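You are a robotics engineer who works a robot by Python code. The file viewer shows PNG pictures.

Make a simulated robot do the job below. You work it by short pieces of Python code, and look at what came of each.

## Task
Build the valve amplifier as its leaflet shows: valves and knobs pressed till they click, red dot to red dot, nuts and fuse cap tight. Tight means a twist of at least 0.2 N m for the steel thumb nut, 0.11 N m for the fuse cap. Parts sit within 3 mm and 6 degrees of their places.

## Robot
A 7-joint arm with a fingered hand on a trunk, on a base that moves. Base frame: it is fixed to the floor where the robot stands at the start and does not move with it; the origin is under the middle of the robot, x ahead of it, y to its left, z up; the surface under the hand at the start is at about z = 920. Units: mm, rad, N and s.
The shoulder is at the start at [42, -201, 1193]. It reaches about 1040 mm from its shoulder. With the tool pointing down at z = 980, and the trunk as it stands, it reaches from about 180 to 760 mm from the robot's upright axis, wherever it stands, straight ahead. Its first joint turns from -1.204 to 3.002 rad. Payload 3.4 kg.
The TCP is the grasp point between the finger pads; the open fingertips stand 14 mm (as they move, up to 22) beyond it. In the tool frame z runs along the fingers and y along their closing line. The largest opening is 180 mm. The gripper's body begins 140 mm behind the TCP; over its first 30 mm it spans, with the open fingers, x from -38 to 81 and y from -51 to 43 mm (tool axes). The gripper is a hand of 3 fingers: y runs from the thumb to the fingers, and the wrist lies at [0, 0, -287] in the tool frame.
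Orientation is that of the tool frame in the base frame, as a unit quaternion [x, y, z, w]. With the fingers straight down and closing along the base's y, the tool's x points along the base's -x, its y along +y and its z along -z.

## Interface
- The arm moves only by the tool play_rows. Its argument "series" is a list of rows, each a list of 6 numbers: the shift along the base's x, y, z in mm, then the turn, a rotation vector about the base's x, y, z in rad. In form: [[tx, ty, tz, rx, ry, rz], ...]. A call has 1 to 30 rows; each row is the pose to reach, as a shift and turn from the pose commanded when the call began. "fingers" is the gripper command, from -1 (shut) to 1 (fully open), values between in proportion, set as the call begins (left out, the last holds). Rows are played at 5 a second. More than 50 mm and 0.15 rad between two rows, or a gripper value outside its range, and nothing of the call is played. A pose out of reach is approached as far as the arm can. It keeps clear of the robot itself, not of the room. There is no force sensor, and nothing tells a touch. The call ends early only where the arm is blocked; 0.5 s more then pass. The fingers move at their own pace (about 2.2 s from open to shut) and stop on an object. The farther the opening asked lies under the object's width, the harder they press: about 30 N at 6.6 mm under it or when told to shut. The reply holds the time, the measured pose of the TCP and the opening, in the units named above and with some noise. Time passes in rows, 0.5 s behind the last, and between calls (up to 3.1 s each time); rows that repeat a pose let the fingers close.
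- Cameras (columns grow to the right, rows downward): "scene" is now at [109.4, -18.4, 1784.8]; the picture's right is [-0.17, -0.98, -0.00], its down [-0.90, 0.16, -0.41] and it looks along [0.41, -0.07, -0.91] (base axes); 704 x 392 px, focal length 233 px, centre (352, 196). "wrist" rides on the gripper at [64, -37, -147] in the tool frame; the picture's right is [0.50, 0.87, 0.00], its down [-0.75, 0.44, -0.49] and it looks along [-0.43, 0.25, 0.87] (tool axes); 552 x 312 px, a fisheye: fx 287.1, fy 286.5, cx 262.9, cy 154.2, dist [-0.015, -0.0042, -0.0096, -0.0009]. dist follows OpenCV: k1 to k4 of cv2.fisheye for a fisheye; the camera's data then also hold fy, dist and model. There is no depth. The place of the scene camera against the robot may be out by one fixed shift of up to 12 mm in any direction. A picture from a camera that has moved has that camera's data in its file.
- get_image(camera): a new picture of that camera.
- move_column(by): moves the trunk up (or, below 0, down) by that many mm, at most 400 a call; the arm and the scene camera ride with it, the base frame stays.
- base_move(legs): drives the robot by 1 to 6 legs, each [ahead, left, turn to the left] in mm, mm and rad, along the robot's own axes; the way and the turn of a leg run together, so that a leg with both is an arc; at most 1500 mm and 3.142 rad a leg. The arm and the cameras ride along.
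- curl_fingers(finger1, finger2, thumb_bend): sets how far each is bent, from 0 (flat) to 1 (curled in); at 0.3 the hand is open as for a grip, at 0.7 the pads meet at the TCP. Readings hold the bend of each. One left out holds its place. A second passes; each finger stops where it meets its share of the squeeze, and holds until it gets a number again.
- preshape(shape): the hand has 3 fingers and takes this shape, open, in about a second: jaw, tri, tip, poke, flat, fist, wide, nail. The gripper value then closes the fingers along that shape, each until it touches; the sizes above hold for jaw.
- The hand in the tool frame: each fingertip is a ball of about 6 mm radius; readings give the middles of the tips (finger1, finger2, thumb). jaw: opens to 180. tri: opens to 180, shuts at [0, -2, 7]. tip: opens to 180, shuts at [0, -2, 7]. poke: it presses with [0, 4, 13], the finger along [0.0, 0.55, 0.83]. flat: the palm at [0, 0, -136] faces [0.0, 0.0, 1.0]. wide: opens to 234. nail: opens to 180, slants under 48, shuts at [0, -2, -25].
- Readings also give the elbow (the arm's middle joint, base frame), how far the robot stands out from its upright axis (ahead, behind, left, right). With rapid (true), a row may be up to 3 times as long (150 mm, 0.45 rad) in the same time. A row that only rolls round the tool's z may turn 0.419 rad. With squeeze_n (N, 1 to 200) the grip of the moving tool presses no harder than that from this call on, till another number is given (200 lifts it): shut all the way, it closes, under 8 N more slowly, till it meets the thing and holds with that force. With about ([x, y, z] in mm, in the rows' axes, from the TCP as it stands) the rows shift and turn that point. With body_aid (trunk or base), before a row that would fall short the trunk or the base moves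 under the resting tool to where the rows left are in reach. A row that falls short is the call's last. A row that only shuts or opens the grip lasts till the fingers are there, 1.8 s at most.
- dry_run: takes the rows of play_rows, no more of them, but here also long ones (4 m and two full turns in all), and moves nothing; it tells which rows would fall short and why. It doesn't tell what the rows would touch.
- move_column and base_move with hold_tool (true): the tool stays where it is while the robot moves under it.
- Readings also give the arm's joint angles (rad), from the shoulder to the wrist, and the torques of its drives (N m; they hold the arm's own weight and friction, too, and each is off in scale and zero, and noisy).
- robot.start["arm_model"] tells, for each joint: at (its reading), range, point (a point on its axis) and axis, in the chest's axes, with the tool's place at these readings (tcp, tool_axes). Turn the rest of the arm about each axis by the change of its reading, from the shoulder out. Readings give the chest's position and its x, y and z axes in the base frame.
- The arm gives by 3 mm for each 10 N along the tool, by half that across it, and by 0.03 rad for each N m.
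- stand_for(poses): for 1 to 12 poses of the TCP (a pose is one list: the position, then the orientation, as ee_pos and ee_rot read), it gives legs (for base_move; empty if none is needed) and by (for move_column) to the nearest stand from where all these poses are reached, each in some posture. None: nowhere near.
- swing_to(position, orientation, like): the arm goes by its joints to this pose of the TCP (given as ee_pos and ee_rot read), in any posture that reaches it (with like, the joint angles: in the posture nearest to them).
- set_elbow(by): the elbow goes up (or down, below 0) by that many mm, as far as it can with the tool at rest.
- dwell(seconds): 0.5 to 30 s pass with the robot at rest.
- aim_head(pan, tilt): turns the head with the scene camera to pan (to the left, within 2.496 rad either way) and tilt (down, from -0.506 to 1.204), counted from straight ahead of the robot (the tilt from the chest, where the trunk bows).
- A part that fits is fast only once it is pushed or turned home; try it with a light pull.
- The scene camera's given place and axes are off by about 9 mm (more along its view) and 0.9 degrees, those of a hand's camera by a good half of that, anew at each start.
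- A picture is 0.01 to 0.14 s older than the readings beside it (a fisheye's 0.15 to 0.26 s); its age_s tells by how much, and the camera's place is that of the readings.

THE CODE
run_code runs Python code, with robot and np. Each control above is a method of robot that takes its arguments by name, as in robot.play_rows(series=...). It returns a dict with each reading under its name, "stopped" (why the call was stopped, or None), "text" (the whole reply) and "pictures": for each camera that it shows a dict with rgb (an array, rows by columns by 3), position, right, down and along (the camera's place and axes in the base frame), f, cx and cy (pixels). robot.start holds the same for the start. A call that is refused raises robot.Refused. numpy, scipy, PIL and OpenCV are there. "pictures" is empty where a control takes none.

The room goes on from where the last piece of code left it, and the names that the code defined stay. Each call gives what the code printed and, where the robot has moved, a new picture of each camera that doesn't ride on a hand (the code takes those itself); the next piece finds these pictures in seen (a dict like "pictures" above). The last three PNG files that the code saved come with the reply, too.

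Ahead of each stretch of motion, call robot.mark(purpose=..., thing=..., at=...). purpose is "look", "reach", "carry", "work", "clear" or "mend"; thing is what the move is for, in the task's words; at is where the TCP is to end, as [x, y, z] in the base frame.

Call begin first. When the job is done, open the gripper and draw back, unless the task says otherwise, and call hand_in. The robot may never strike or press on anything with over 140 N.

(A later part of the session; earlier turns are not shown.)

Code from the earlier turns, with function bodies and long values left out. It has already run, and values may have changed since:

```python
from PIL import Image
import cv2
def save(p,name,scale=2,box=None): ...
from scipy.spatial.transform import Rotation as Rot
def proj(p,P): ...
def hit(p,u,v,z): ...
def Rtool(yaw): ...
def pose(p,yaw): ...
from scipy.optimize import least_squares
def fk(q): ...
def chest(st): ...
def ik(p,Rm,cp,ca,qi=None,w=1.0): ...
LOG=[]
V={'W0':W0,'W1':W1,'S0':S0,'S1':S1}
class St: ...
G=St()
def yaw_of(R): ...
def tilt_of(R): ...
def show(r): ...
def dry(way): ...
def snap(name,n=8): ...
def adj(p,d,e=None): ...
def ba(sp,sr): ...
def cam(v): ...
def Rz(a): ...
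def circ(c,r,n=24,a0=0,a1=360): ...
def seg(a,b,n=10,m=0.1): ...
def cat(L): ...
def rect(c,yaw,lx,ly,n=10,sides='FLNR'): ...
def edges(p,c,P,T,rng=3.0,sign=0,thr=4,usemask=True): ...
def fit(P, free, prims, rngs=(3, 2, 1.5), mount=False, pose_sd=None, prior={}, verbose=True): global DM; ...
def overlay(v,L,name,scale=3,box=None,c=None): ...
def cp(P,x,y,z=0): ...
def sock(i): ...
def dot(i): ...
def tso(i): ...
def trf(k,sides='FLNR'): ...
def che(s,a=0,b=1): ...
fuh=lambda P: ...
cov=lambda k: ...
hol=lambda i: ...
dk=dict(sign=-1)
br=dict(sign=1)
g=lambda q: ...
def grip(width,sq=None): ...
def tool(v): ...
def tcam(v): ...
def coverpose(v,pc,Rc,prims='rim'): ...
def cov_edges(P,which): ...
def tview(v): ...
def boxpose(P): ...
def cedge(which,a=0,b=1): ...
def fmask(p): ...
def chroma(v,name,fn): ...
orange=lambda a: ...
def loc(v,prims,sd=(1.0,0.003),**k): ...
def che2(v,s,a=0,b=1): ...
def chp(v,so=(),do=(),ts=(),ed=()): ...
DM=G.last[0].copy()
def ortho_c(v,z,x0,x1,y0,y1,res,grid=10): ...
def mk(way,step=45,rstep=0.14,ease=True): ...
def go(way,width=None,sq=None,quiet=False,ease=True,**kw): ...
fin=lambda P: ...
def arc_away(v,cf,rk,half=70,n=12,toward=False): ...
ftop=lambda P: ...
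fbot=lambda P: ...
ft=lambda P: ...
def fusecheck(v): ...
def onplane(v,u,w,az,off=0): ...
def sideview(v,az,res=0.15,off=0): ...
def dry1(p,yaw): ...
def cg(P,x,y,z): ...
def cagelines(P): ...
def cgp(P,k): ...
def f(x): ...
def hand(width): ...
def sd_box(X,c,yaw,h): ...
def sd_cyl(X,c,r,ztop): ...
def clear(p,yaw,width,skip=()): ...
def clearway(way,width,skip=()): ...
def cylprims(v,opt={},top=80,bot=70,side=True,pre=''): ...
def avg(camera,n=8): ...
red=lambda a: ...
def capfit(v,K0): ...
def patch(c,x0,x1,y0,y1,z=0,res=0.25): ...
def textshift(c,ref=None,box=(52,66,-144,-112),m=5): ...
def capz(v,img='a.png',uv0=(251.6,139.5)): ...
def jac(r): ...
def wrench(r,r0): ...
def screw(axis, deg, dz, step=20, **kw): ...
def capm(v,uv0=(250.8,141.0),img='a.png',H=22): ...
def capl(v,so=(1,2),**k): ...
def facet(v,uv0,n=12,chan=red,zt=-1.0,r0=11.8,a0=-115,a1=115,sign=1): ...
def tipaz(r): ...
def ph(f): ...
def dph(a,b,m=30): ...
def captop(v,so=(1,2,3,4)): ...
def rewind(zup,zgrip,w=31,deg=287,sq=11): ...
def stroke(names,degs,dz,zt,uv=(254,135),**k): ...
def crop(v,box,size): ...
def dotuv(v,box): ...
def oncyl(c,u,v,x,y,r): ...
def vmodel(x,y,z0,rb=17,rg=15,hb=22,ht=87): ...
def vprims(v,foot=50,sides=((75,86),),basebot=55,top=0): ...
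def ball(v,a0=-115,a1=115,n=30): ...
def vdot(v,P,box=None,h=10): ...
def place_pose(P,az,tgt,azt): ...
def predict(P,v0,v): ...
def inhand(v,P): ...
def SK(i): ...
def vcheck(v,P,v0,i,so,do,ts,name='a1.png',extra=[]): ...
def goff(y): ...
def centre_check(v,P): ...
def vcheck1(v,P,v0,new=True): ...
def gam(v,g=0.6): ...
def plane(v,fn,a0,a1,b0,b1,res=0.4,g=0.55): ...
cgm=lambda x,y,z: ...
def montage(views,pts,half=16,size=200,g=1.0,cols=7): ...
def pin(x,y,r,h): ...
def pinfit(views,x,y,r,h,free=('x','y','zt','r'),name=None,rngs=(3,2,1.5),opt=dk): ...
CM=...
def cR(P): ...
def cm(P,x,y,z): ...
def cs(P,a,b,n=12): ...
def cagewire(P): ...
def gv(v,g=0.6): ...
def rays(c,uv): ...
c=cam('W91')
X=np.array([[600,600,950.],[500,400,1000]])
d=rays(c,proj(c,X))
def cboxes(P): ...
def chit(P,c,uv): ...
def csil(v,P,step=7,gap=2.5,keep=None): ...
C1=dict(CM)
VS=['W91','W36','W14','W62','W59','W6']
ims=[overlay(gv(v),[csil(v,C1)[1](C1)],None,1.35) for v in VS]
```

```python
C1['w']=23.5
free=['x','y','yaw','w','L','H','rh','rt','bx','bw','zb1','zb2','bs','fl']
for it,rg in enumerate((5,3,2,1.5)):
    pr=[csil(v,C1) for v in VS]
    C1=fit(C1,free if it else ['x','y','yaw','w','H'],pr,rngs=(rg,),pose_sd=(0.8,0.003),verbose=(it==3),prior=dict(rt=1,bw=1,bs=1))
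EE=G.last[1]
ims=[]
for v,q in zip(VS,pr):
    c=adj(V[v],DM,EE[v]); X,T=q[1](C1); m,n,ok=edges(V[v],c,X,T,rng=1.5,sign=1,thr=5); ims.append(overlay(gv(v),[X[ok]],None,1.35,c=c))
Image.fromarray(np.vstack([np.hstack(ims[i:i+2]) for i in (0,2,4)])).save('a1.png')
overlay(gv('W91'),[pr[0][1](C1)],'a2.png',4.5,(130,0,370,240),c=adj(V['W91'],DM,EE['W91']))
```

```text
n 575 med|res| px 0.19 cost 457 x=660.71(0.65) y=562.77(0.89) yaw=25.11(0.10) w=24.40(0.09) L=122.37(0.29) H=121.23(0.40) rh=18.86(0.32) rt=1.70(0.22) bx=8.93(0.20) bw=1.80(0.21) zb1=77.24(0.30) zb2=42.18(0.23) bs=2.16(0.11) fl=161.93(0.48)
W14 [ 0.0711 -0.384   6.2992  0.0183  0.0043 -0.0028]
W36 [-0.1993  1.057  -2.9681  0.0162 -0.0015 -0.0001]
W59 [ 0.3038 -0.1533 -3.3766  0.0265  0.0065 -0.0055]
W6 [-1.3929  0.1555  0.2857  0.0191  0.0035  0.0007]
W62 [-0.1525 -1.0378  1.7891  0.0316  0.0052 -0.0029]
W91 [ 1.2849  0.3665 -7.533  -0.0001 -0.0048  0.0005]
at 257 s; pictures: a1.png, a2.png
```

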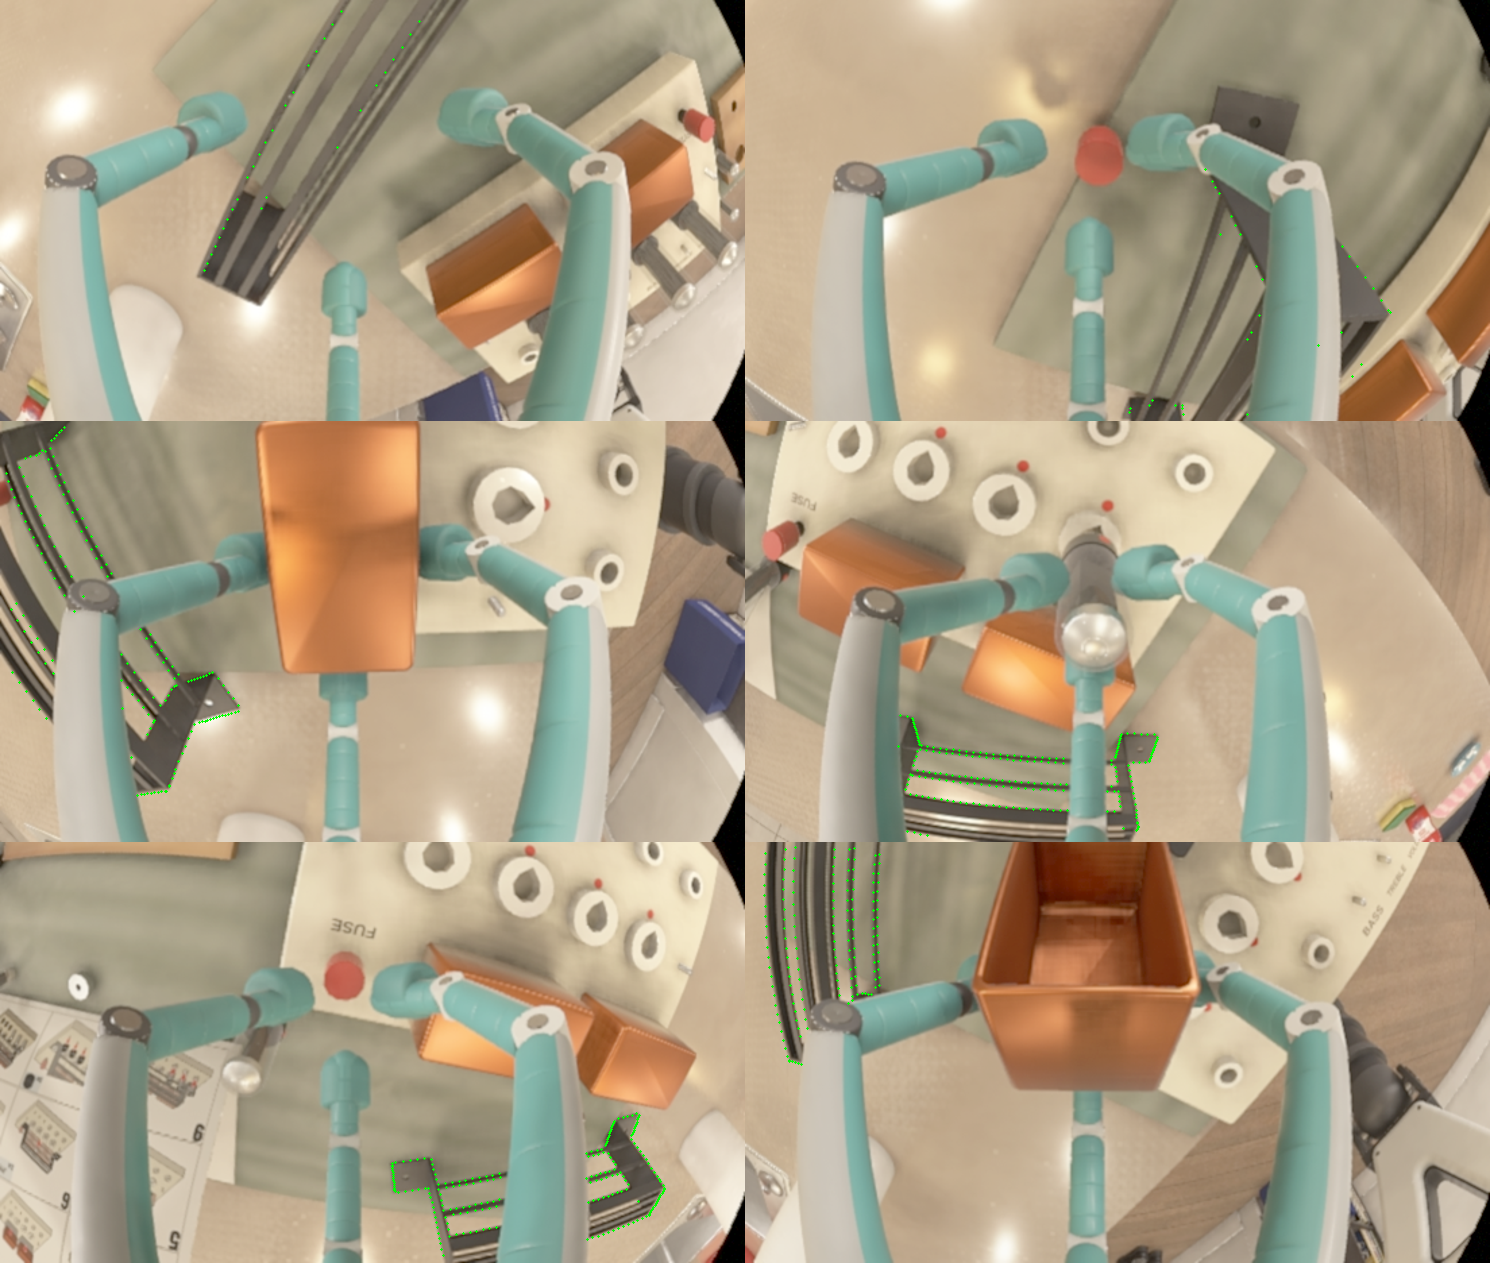

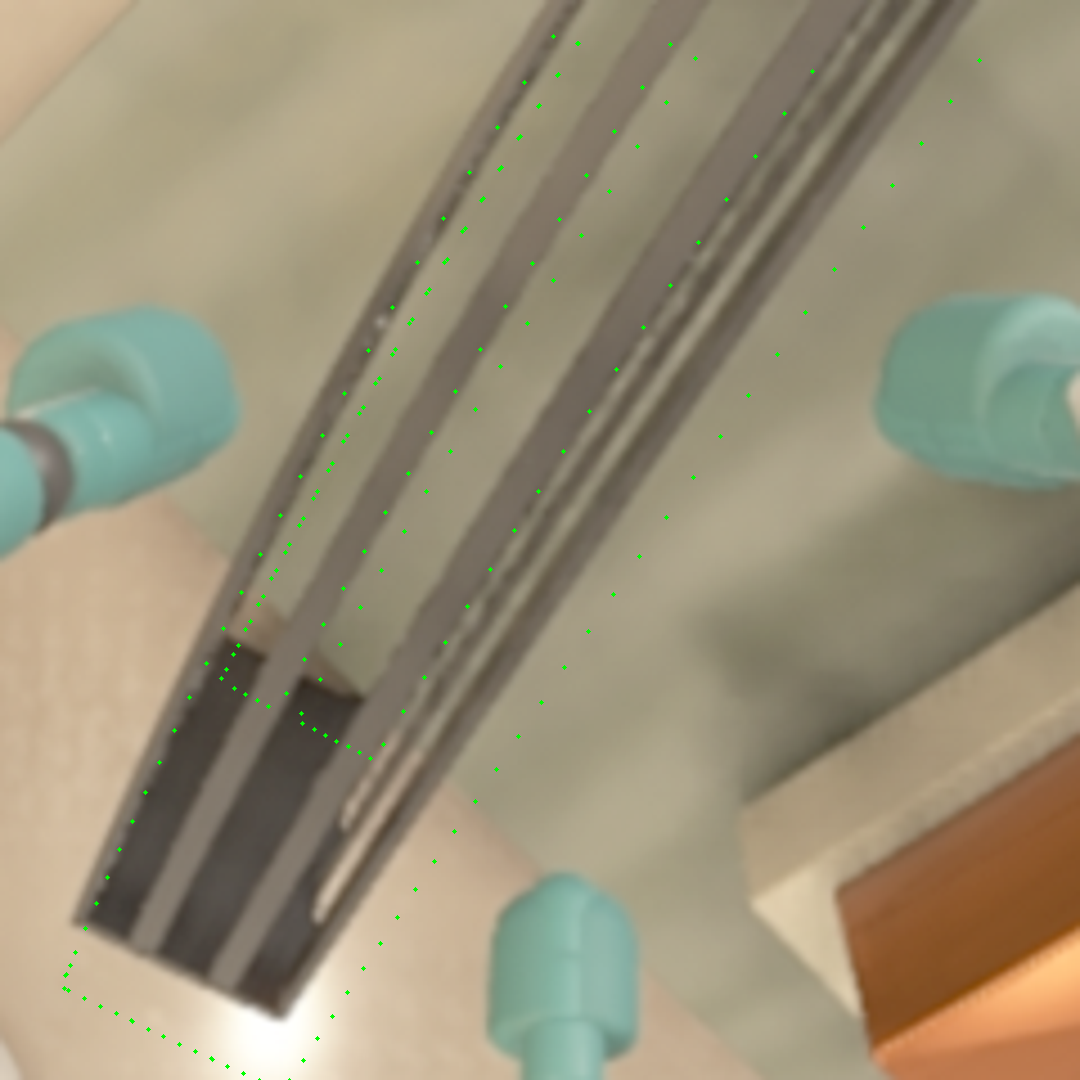

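```python
def cfit(P,views,free,rngs=(3,2,1.5),pose_sd=None,keep=None,**k):
    for it,rg in enumerate(rngs):
        pr=[csil(v,P,keep=keep) for v in views]
        P=fit(P,free,pr,rngs=(rg,),pose_sd=pose_sd,verbose=(it==len(rngs)-1),prior=dict(rt=1,bw=1,bs=1,bt=1,t=1,ft=1),**k)
    return P,pr
obs=[('W91',(1,1,1),(146.1-.5,205.3-.5)),('W91',(-1,1,1),(193-.5,226.7-.5)),
     ('W36',(1,-2,0),(911/2.6-.5,166/2.6-.5)),('W36',(-1,-2,0),(1067/2.6-.5,200/2.6-.5)),('W36',(-1,-1,1),(1241/2.6-.5,604/2.6-.5)),
     ('W14',(-1,2,0),(461/2.6-.5,552/2.6-.5)),('W14',(-1,1,1),(325/2.6-.5,709/2.6-.5))]
def f(x):
    P=dict(CM); P.update(zip(('x','y','z','yaw','rx','w','L','H','fl'),x)); res=[]
    for v,(a,b,c_),uv in obs:
        X=cm(P,a*P['w'],np.sign(b)*(P['L'] if abs(b)==1 else P['fl']),P['H'] if c_ else P['ft']); res+=list(proj(cam(v),X[None])[0]-uv)
    return np.r_[res,(x[2]-929)/3,(x[4])/1,(x[6]-122)/2,(x[8]-162)/2]
s=least_squares(f,[663,557,929,26,0,24,121,122,162]); print(s.x.round(2),s.fun.round(1))
C1=dict(CM,rh=16,zb1=78,zb2=43); C1.update(zip(('x','y','z','yaw','rx','w','L','H','fl'),s.x))
C2,pr=cfit(C1,['W91'],['x','y','yaw','w','bx','bw','rt'],rngs=(4,3,2,1.5))
overlay(gv('W91'),[pr[0][1](C2)],'a2.png',4.5,(130,0,370,240))
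ims=[overlay(gv(v),[csil(v,C2)[1](C2)],None,1.35) for v in VS]
Image.fromarray(np.vstack([np.hstack(ims[i:i+2]) for i in (0,2,4)])).save('a1.png')
```

```text
[664.51 557.59 925.43  25.07  -2.13  24.54 123.49 121.36 163.55] [ 0.2 -0.5  0.6  0.8  0.1  0.  -0.3  0.2  0.  -0.  -0.7  0.5 -0.2 -0.2 -1.2 -2.1  0.7  0.8]
n 287 med|res| px 0.16 cost 94 x=664.55(0.06) y=558.34(0.12) yaw=24.94(0.02) w=24.62(0.03) bx=8.90(0.03) bw=2.95(0.03) rt=2.37(0.05)
at 257 s; pictures: a2.png, a1.png
```

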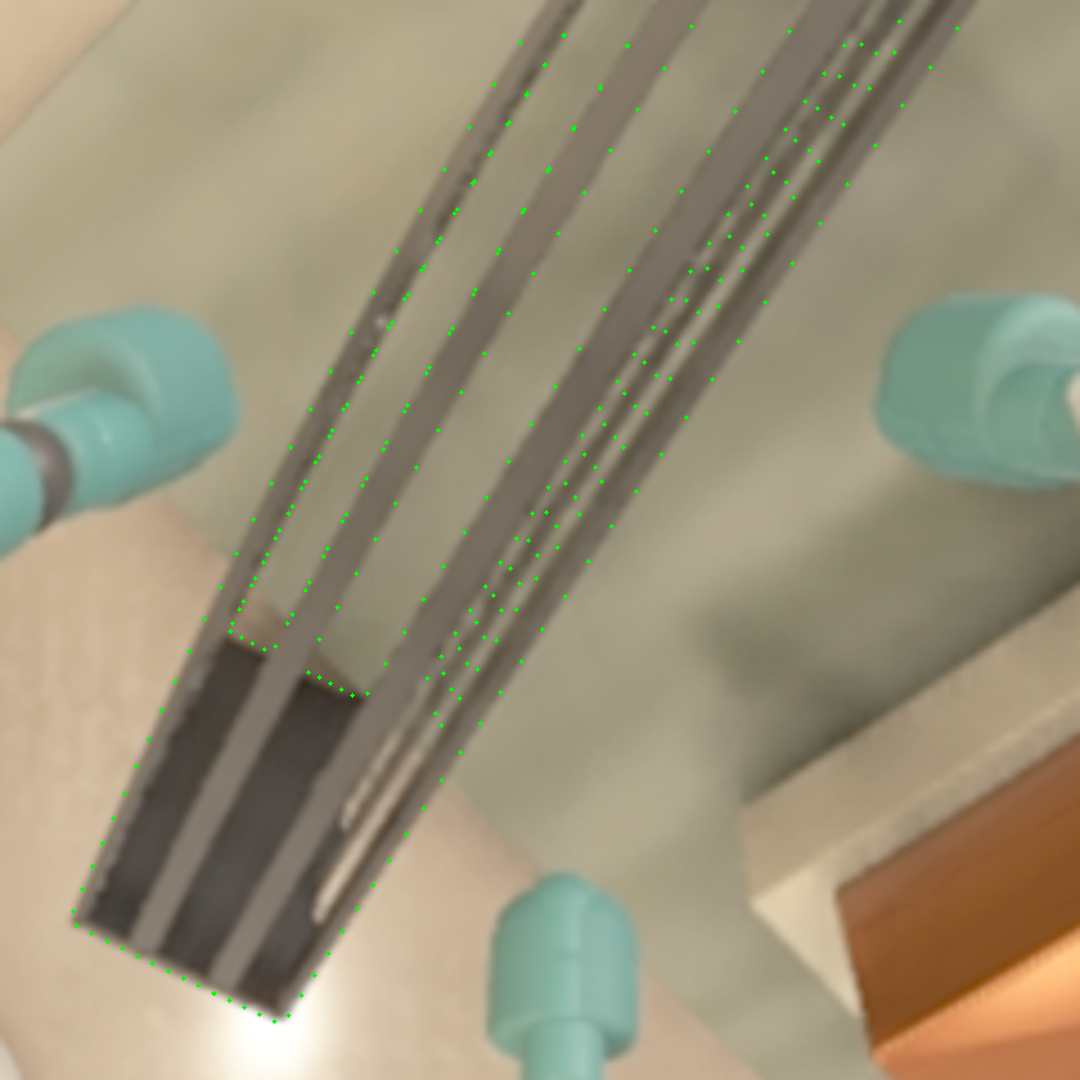

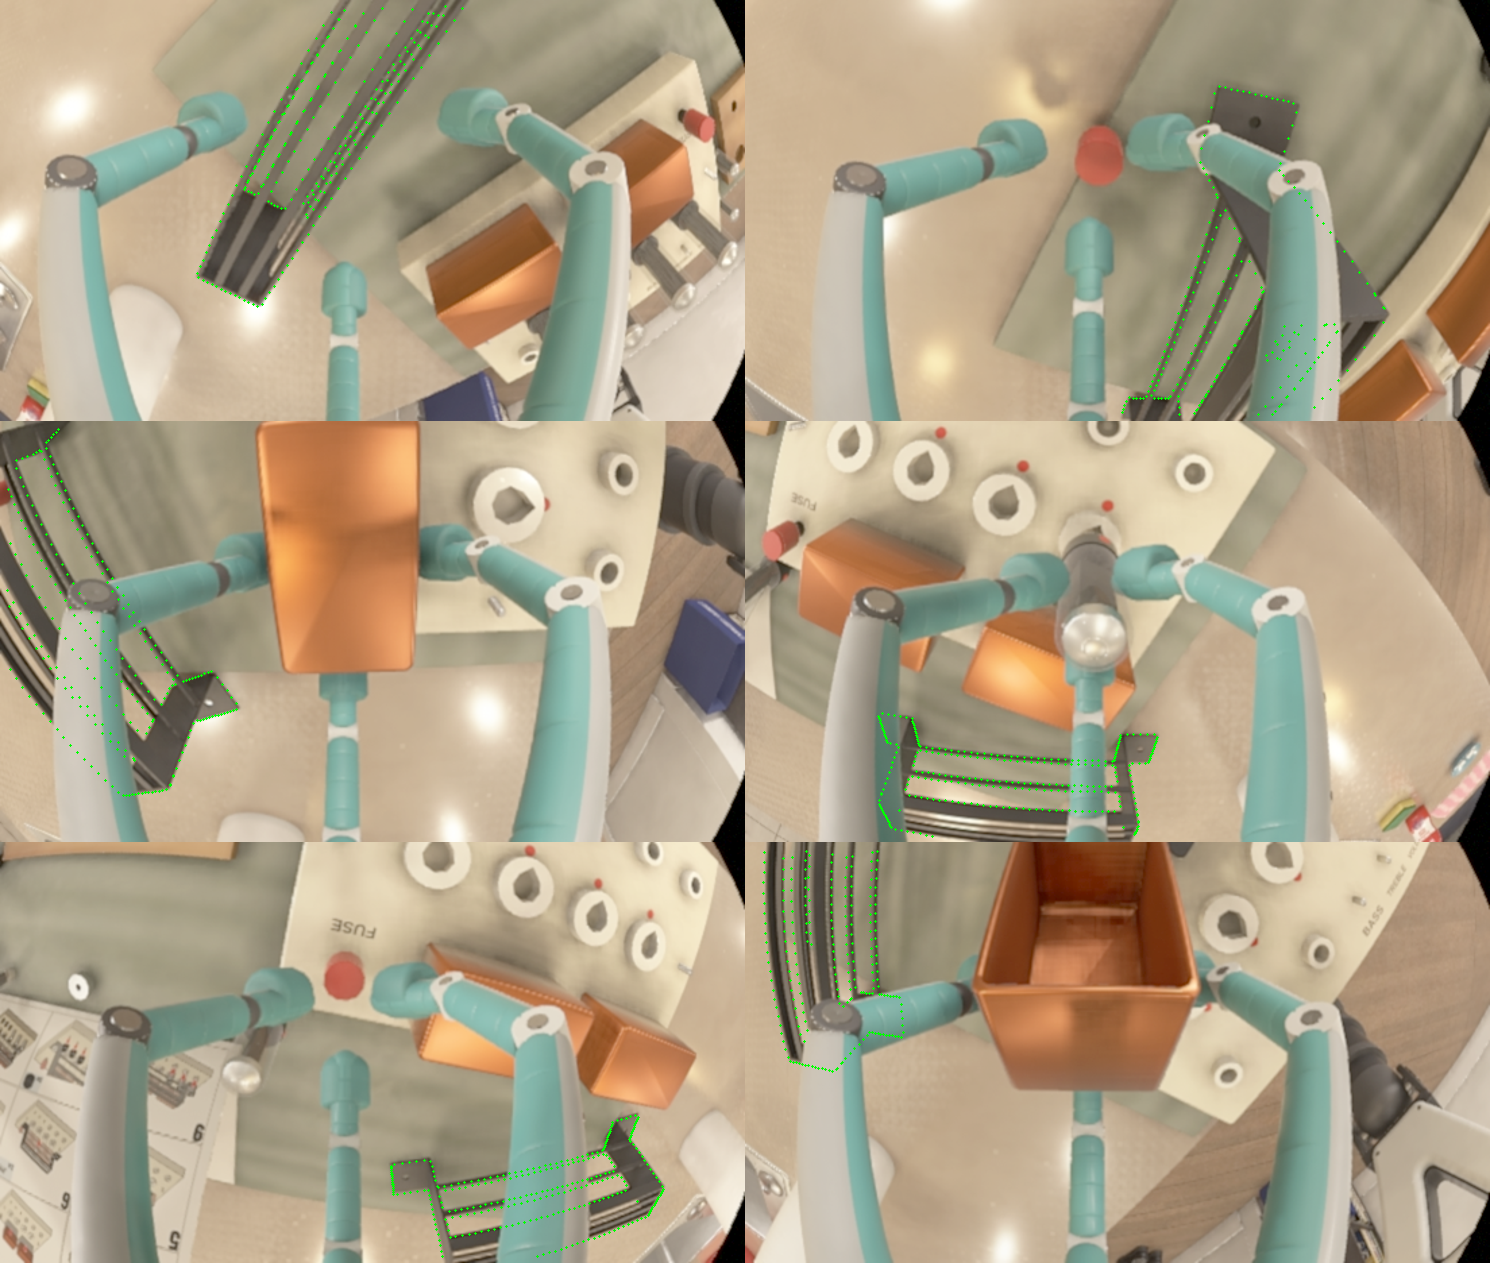

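```python
free=['x','y','z','yaw','rx','ry','w','L','H','rh','rt','bx','bw','bt','zb1','zb2','bs','fl','t','ft']
C3,pr=cfit(C2,VS,free,rngs=(3,2,1.5,1.2),pose_sd=(0.8,0.003))
for v in VS: V[v+'c']=dict(V[v],E=G.last[1][v].copy())
hole=lambda s:(lambda P:circ(cm(P,P['hx'],s*P['hp'],P['ft']),P['hr'],14))
C3['hx']=0
for v,s,o in (('W36c',-1,dk),('W14c',1,br),('W62c',1,br),('W59c',-1,br)):
    Q=fit(C3,['hx','hp','hr'],[(v,hole(s),o)],rngs=(3,2,1.5))
ims=[overlay(gv(v),[hole(s)(C3)],None,box='auto') for v,s in (('W36c',-1),('W14c',1),('W62c',1),('W59c',-1))]
Image.fromarray(np.hstack([cv2.resize(im,(380,380)) for im in ims])).save('a1.png')
```

```text
n 1364 med|res| px 0.16 cost 594 x=663.94(0.71) y=558.82(0.82) z=922.18(1.10) yaw=24.76(0.10) rx=-2.04(0.10) ry=0.14(0.10) w=24.92(0.07) L=123.01(0.34) H=121.81(0.39) rh=12.85(0.12) rt=2.58(0.06) bx=8.95(0.04) bw=3.05(0.03) bt=1.63(0.08) zb1=78.11(0.28) zb2=42.70(0.19) bs=1.67(0.05) fl=164.48(0.45) t=2.28(0.11) ft=2.42(0.22)
W14 [ 0.457  -1.8665  2.6037  0.0001 -0.0009  0.0027]
W36 [ 0.2093  0.7592  1.1754 -0.0016 -0.0093 -0.0005]
W59 [-0.1771  2.0528 -2.1426  0.0007 -0.0001 -0.005 ]
W6 [-0.6352 -0.1617 -1.2285 -0.0012  0.0011  0.0034]
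W62 [-0.925   0.1756  0.5612  0.0028  0.0031  0.0026]
W91 [ 1.2628 -0.8249 -0.5691 -0.0032  0.0037 -0.003 ]
n 14 med|res| px 0.09 cost 1 hx=-0.11(0.10) hp=148.70(0.10) hr=3.51(0.07)
n 14 med|res| px 0.20 cost 3 hx=-0.91(0.22) hp=147.91(0.23) hr=2.90(0.15)
n 14 med|res| px 0.05 cost 0 hx=-1.16(0.26) hp=147.95(0.23) hr=2.53(0.17)
n 14 med|res| px 0.08 cost 1 hx=-1.75(0.25) hp=148.59(0.23) hr=2.51(0.17)
box (357, 72, 396, 111) scale 14.000
box (135, 190, 171, 225) scale 14.000
box (274, 226, 309, 259) scale 14.000
box (283, 231, 318, 264) scale 14.000
at 257 s; pictures: a1.png
```

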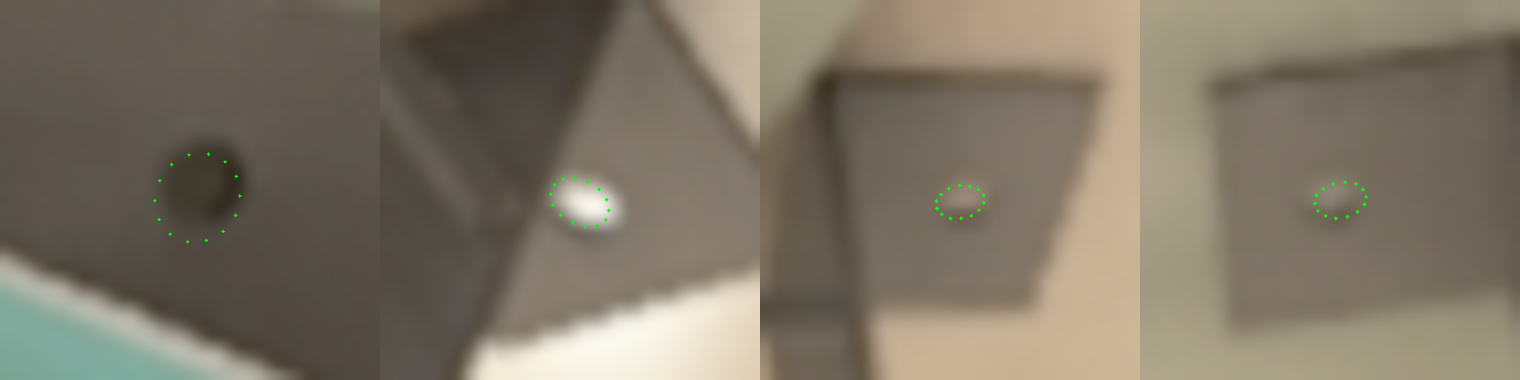

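```python
C4=dict(C3)
for k in ('w','L','H','rh','rt','bx','bw','bt','zb1','zb2','bs','fl','t','ft'): C4[k]=C3[k]*0.9925
C4['z']+=2
C4,pr=cfit(C4,['W91'],['x','y','z','yaw','rx','ry'],rngs=(4,3,2,1.5))
T,Rt=tool('W91'); off=T-G.p; print('off',off.round(2))
pg=cm(C4,-12.3,0,105.5)-off*[1,1,0]; Rg=Rot.from_euler('z',C4['yaw'],degrees=True)*Rot.from_rotvec(np.radians([-2.0,0,0]))*Rtool(90); print(pg,yaw_of(Rg),tilt_of(Rg))
robot.mark(purpose='reach',thing='cage',at=[float(v) for v in pg])
r=go([(pg+[0,0,38],Rg,20),(pg,Rg,16)],width=98)
snap('W92'); C5,pr=cfit(C4,['W92'],['x','y','z','yaw','rx','ry'],rngs=(4,3,2,1.5))
T,Rt=tool('W92'); print('TCP in cage frame',cR(C5).inv().apply(T-[C5['x'],C5['y'],C5['z']]).round(1))
overlay(gv('W92'),[pr[0][1](C5)],'a1.png',3.3,(60,0,460,312))
```

```text
n 314 med|res| px 0.14 cost 67 x=663.89(0.11) y=560.42(0.19) z=924.97(0.18) yaw=24.96(0.02) rx=-2.17(0.14) ry=-0.17(0.03)
off [1.09 1.34 0.36]
[ 649.68427477  557.39210251 1030.35528626] 114.95904727123423 [ 0.84 -1.81]
t 258.1 pos [650.3, 559.5, 1030.7] err [0.6 2.1 0.3] yaw 115.4 tilt [ 0.81 -1.73] w 97.2 bend [0.48, 0.48, 0.48] q [ 1.76  0.1  -1.63  0.89 -1.46  1.64  0.42] elb [438.4, 276.7, 1299.2]  
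n 228 med|res| px 0.12 cost 40 x=660.94(0.10) y=559.30(0.17) z=924.53(0.11) yaw=24.92(0.02) rx=-2.12(0.10) ry=0.11(0.03)
TCP in cage frame [-11.5   1.1 107.1]
at 258 s; pictures: scene, a1.png
```

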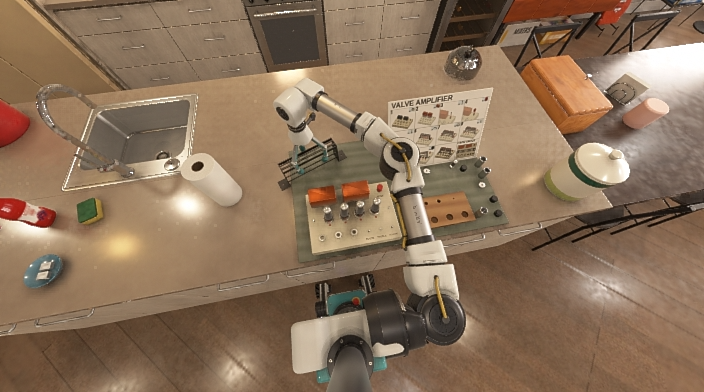

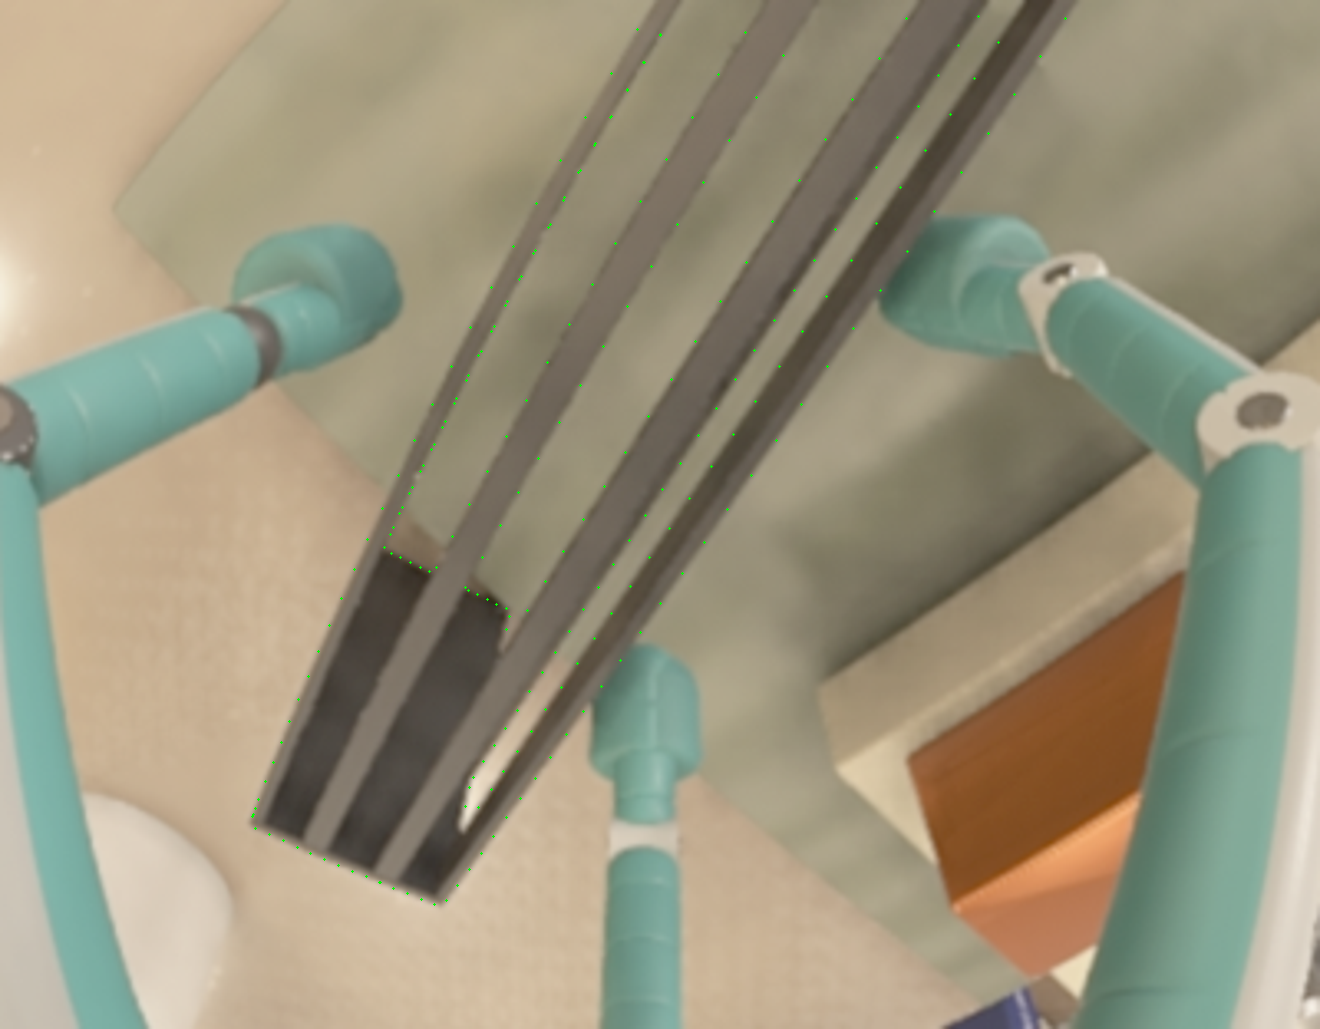

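```python
r=go([(G.p+[-0.5,-0.8,-2],G.R)],width=84,ease=False,quiet=True)
r=grip(45,22); print(r['fingertips'])
def cagecheck(v,P,v0=None,free=('x','y','z','yaw','rx','ry'),keep=None,rngs=(4,3,2,1.5)):
    if v not in V: snap(v)
    if v0:
        c0,c=cam(v0),cam(v); M=np.array([c['right'],c['down'],c['along']]).T@np.array([c0['right'],c0['down'],c0['along']])
        b=c['position']+M@(np.array([P['x'],P['y'],P['z']])-c0['position']); R=Rot.from_matrix(M)*cR(P); y=np.degrees(np.arctan2(R.as_matrix()[1,0],R.as_matrix()[0,0]))
        e=np.degrees((Rot.from_euler('z',-y,degrees=True)*R).as_rotvec()); P=dict(P,x=b[0],y=b[1],z=b[2],yaw=y+e[2],rx=e[0],ry=e[1]); print('pred',{k:round(float(P[k]),2) for k in ('x','y','z','yaw','rx','ry')})
    Q,pr=cfit(P,[v],list(free),rngs=rngs,keep=keep)
    T,Rt=tool(v); print('TCP in cage frame',cR(Q).inv().apply(T-[Q['x'],Q['y'],Q['z']]).round(1))
    overlay(gv(v),[pr[0][1](Q)],'a1.png',3.3,(60,0,460,312)); return Q
C6=cagecheck('W93',C5,rngs=(6,4,3,2,1.5))
```

```text
t 261.5 pos [651.0, 557.2, 1028.2] err [ 1.8  0.6 -0.2] yaw 115.3 tilt [ 0.86 -1.63] w 35.3 bend [0.63, 0.63, 0.62] q [ 1.75  0.1  -1.63  0.9  -1.46  1.64  0.42] elb [435.7, 276.4, 1295.9]  
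[[17.6, 13.6, 7.0], [-17.6, 13.3, 6.8], [0.0, -25.8, 6.3]]
n 209 med|res| px 0.11 cost 106 x=645.67(0.34) y=586.90(0.71) z=914.87(0.38) yaw=25.27(0.02) rx=-9.13(0.19) ry=-0.24(0.04)
TCP in cage frame [ -8.  -45.8 108.9]
at 261 s; pictures: scene, a1.png
```

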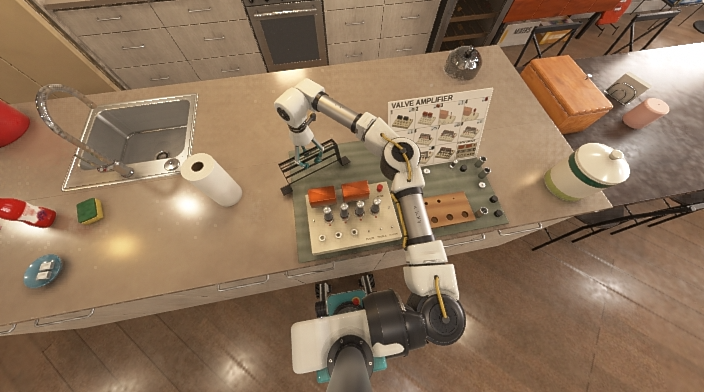

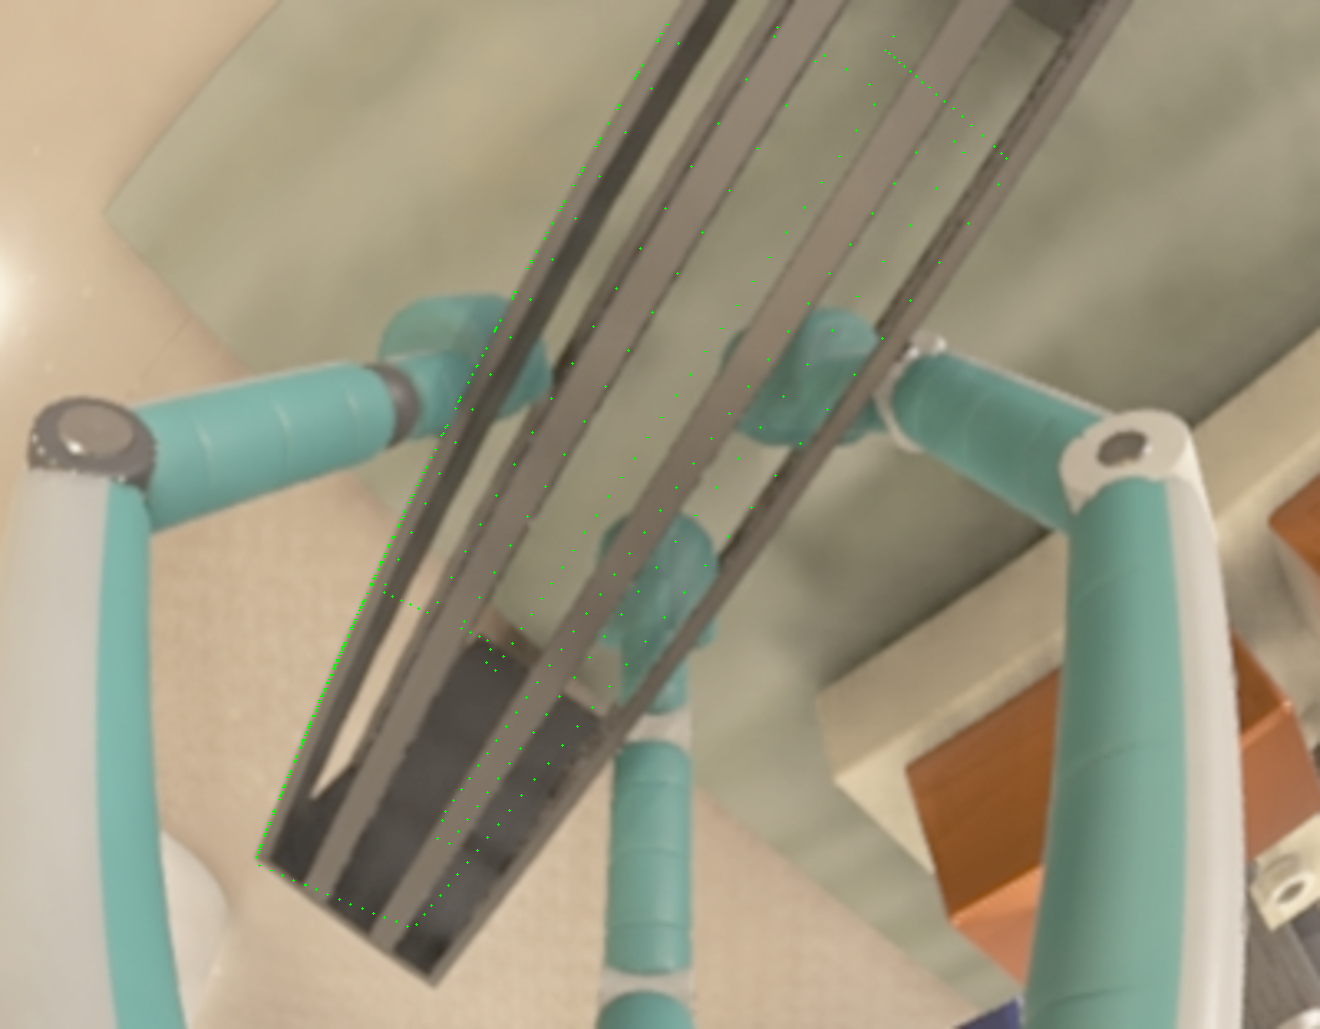

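```python
c=cam('W93'); px=lambda a,b:np.array([a/3.3+60-.5,b/3.3-.5])
def dline(P,a,b,uv):
    X=np.linspace(cm(P,*a),cm(P,*b),200); U=proj(c,X); d=np.linalg.norm(U-uv,axis=1); i=min(d.argmin(),198); t=U[i+1]-U[i]; t/=np.linalg.norm(t); return np.cross(t,uv-U[i])
def f(x):
    P=dict(C5); P.update(zip(('x','y','z','yaw','rx','ry'),x)); w,L,H=P['w'],P['L'],P['H']
    r=list(proj(c,cm(P,w,L,H)[None])[0]-px(258,858))+list(proj(c,cm(P,-w,L,H)[None])[0]-px(435,988))
    r+=[dline(P,(w,-L,H),(w,L,H),px(680,2)),dline(P,(-w,-L,H),(-w,L,H),px(1134,2)),dline(P,(-w,L-2,0),(w,L-2,0),px(480,640)),dline(P,(-w,L-2,0),(w,L-2,0),px(600,718))]
    r+=list((proj(c,cm(P,w,L-2,0)[None])[0]-px(476,638))*0.3)
    return np.array(r)
s=least_squares(f,[640,550,935,25,-2,12]); print(s.x.round(1),s.fun.round(1))
C6=dict(C5); C6.update(zip(('x','y','z','yaw','rx','ry'),s.x))
C6=cagecheck('W93',C6)
print([cm(C6,a*C6['w'],b*C6['fl'],0).round(1) for a in (-1,1) for b in (-1,1)])
s=avg('scene'); save(s,'a2.png',7,(265,105,425,245))
```

```text
[624.6 546.5 939.6  25.3  -0.8  17.7] [-0.4  0.8 -0.3  0.   0.6 -0.5 -1.   0.1  0.1 -0.4]
n 208 med|res| px 0.14 cost 60 x=624.97(0.08) y=544.92(0.13) z=940.70(0.09) yaw=25.22(0.02) rx=-0.42(0.10) ry=17.90(0.03)
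TCP in cage frame [-0.6  0.6 93.3]
[array([673.4, 387.3, 949.5]), array([533.9, 682.5, 947.1]), array([716. , 407.3, 934.3]), array([576.5, 702.5, 931.9])]
at 261 s; pictures: a1.png, a2.png
```

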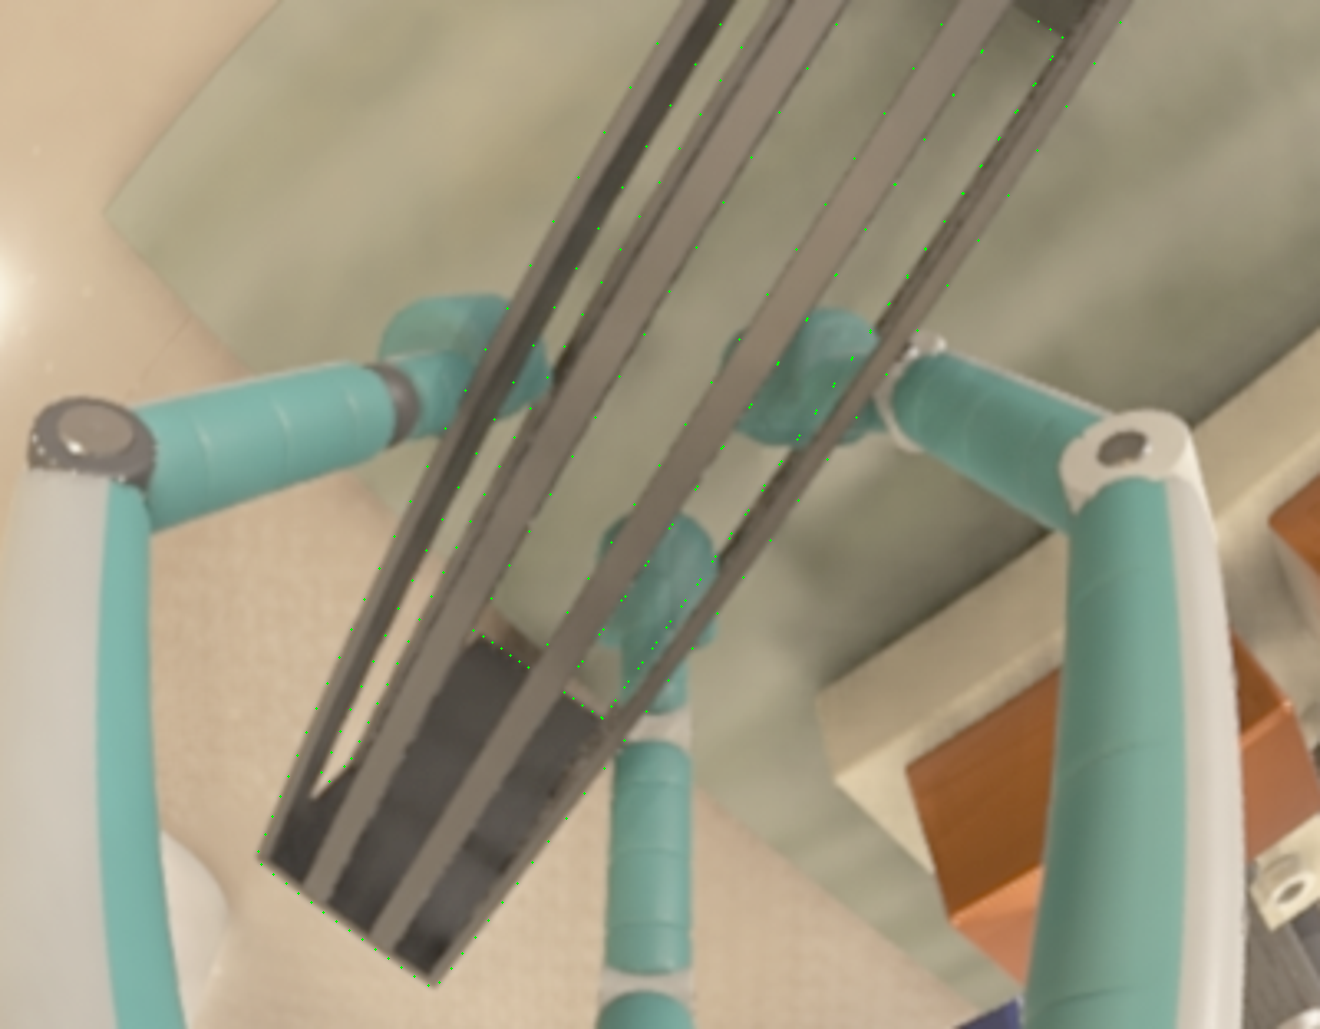

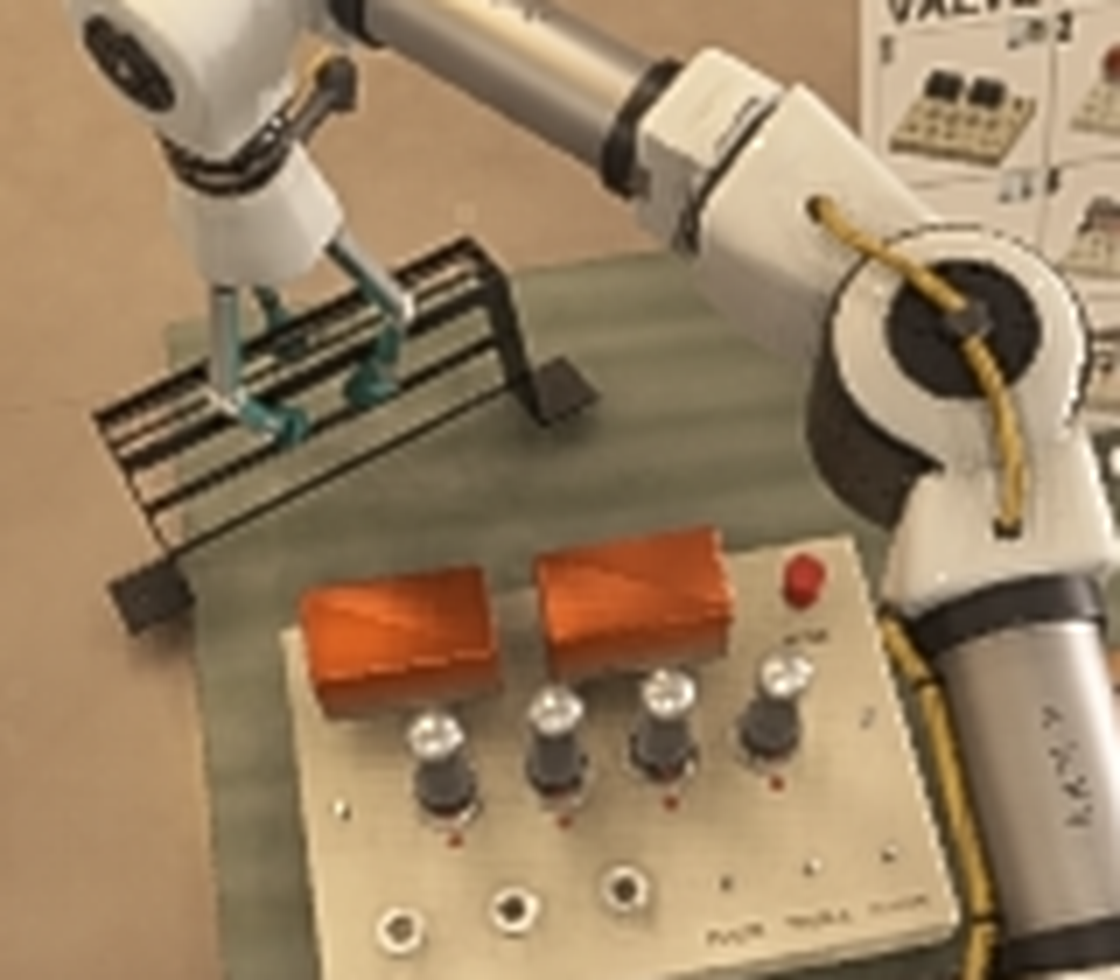

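```python
c=cam('W91'); print('mat edge',hit(c,298/2.6,132/2.6,929.5).round(),hit(c,640/2.6,495/2.6,929.5).round(),hit(c,890/2.6,720/2.6,929.5).round())
T,Rt=tool('W93'); Rrel=cR(C6).inv()*Rt; prel=cR(C6).inv().apply(T-[C6['x'],C6['y'],C6['z']])
print('tips in cage frame',(Rrel.apply(np.array(G.r['fingertips']))+prel).round(1))
def fingerballs(rt):
    dist=np.interp(rt,[6.5,20.6,53,96],[35,46.3,70.8,102]); dz=np.interp(rt,[6.5,20.6,53,96],[-23,-23,-27.6,-32])
    return [(rt,7,6.3)]+[(rt+(dist-rt)*f,7+(dz-7)*f,rr) for f,rr in ((.25,10),(.4,10.5),(.6,6.5),(.8,6.5),(1,7.5))]
def cagegap(p,R,rts):
    B=cboxes(C6); lo,hi=B.min(1),B.max(1); out=[]
    for az,rt in zip((30,150,270),rts):
        h=np.array([[a*np.cos(np.radians(az)),a*np.sin(np.radians(az)),b,c_] for a,b,c_ in fingerballs(rt)]); X=R.apply(h[:,:3])+p
        d=np.linalg.norm(np.maximum(0,np.maximum(lo[None]-X[:,None],X[:,None]-hi[None])),axis=2)-h[:,3:4]
        out.append((round(d[:,[2,8]].min(),1),round(d[:,[4,10]].min(),1)))
    return [tuple(float(x) for x in o) for o in out]
print('now',cagegap(prel,Rrel,(25,25,26)))
for f,rt in ((0,28.5),(.25,32),(.5,36),(.75,41),(1,46),(1,54)):
    R=Rot.from_rotvec([0,np.radians(17.9*f),0])*Rrel; p=prel+(np.array([-12,0,106])-prel)*f; print(f,rt,cagegap(p,R,(rt,)*3))
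print(G.r['joint torques'],LOG[-3][2]['joint torques'],wrench(G.r,LOG[-3][2]))
```

```text
mat edge [772. 667. 930.] [532. 649. 930.] [273. 622. 930.]
tips in cage frame [[-11.5 -17.2  82.9]
 [-11.   18.   82.2]
 [ 25.9   0.4  95.2]]
now [(-1.5, 2.4), (-1.0, 1.4), (-3.4, 9.2)]
0 28.5 [(-0.6, 1.3), (0.4, 0.2), (-2.0, 10.4)]
0.25 32 [(-0.6, 2.5), (0.8, 1.5), (-1.4, 12.2)]
0.5 36 [(-3.5, 5.2), (-2.0, 3.6), (-0.2, 13.7)]
0.75 41 [(-1.0, 10.3), (-0.8, 8.4), (2.1, 15.0)]
1 46 [(2.7, 16.9), (2.9, 15.1), (4.2, 15.7)]
1 54 [(6.4, 19.1), (6.6, 17.1), (11.6, 20.1)]
[35.83, -0.17, 6.41, -1.68, 0.61, 0.16, 0.06] [32.54, 0.34, 5.65, -1.52, 0.5, 0.06, 0.16] (array([-0.2, -0.9, -4.7]), array([-0.24,  0.38, -0.12]))
at 261 s; pictures: none, as the robot has not moved
```

```python
def handfor(P,Q):
    # commanded hand pose that takes the cage from measured pose P to pose Q
    D=cR(Q)*cR(P).inv(); return np.array([Q['x'],Q['y'],Q['z']])+D.apply(G.p-[P['x'],P['y'],P['z']]),D*G.R
Q=dict(C6,x=660,y=503,z=933.5,yaw=22,rx=0,ry=0); p,R=handfor(C6,Q); Qm=dict(C6,x=640,y=528,z=946,yaw=24,rx=0,ry=9); pm,Rm=handfor(C6,Qm); print(p,yaw_of(R),tilt_of(R))
robot.mark(purpose='mend',thing='cage',at=[float(v) for v in p])
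r=go([(G.p+[0,0,7],G.R,7),(pm,Rm,12,0.06),(p,R,12,0.06)]); print(r['fingertips'])
C7=cagecheck('W94',C6,'W93')
print([cm(C7,a*C7['w'],b*C7['fl'],0).round(1) for a in (-1,1) for b in (-1,1)])
```

```text
[ 658.89511938  502.09881466 1025.17599605] 111.20046641357902 [16.91  5.12]
t 264.5 pos [660.0, 502.5, 1027.9] err [1.1 0.4 2.7] yaw 111.4 tilt [17.14  5.31] w 35.8 bend [0.62, 0.63, 0.62] q [ 1.77  0.42 -1.63  1.41 -1.65  1.38  0.7 ] elb [423.6, 154.2, 1299.0]  
[[19.5, 13.4, 6.4], [-19.6, 14.1, 7.5], [0.0, -27.1, 8.1]]
pred {'x': 659.35, 'y': 502.57, 'z': 933.87, 'yaw': 21.78, 'rx': 0.08, 'ry': -0.12}
n 272 med|res| px 0.11 cost 124 x=654.14(0.08) y=498.75(0.15) z=931.77(0.10) yaw=21.76(0.01) rx=-0.19(0.09) ry=3.34(0.03)
TCP in cage frame [-0.1  1.7 95.5]
[array([691.7, 338. , 933.7]), array([570.7, 641.2, 932.7]), array([737.6, 356.3, 930.9]), array([616.5, 659.5, 929.8])]
at 265 s; pictures: scene, a1.png
```

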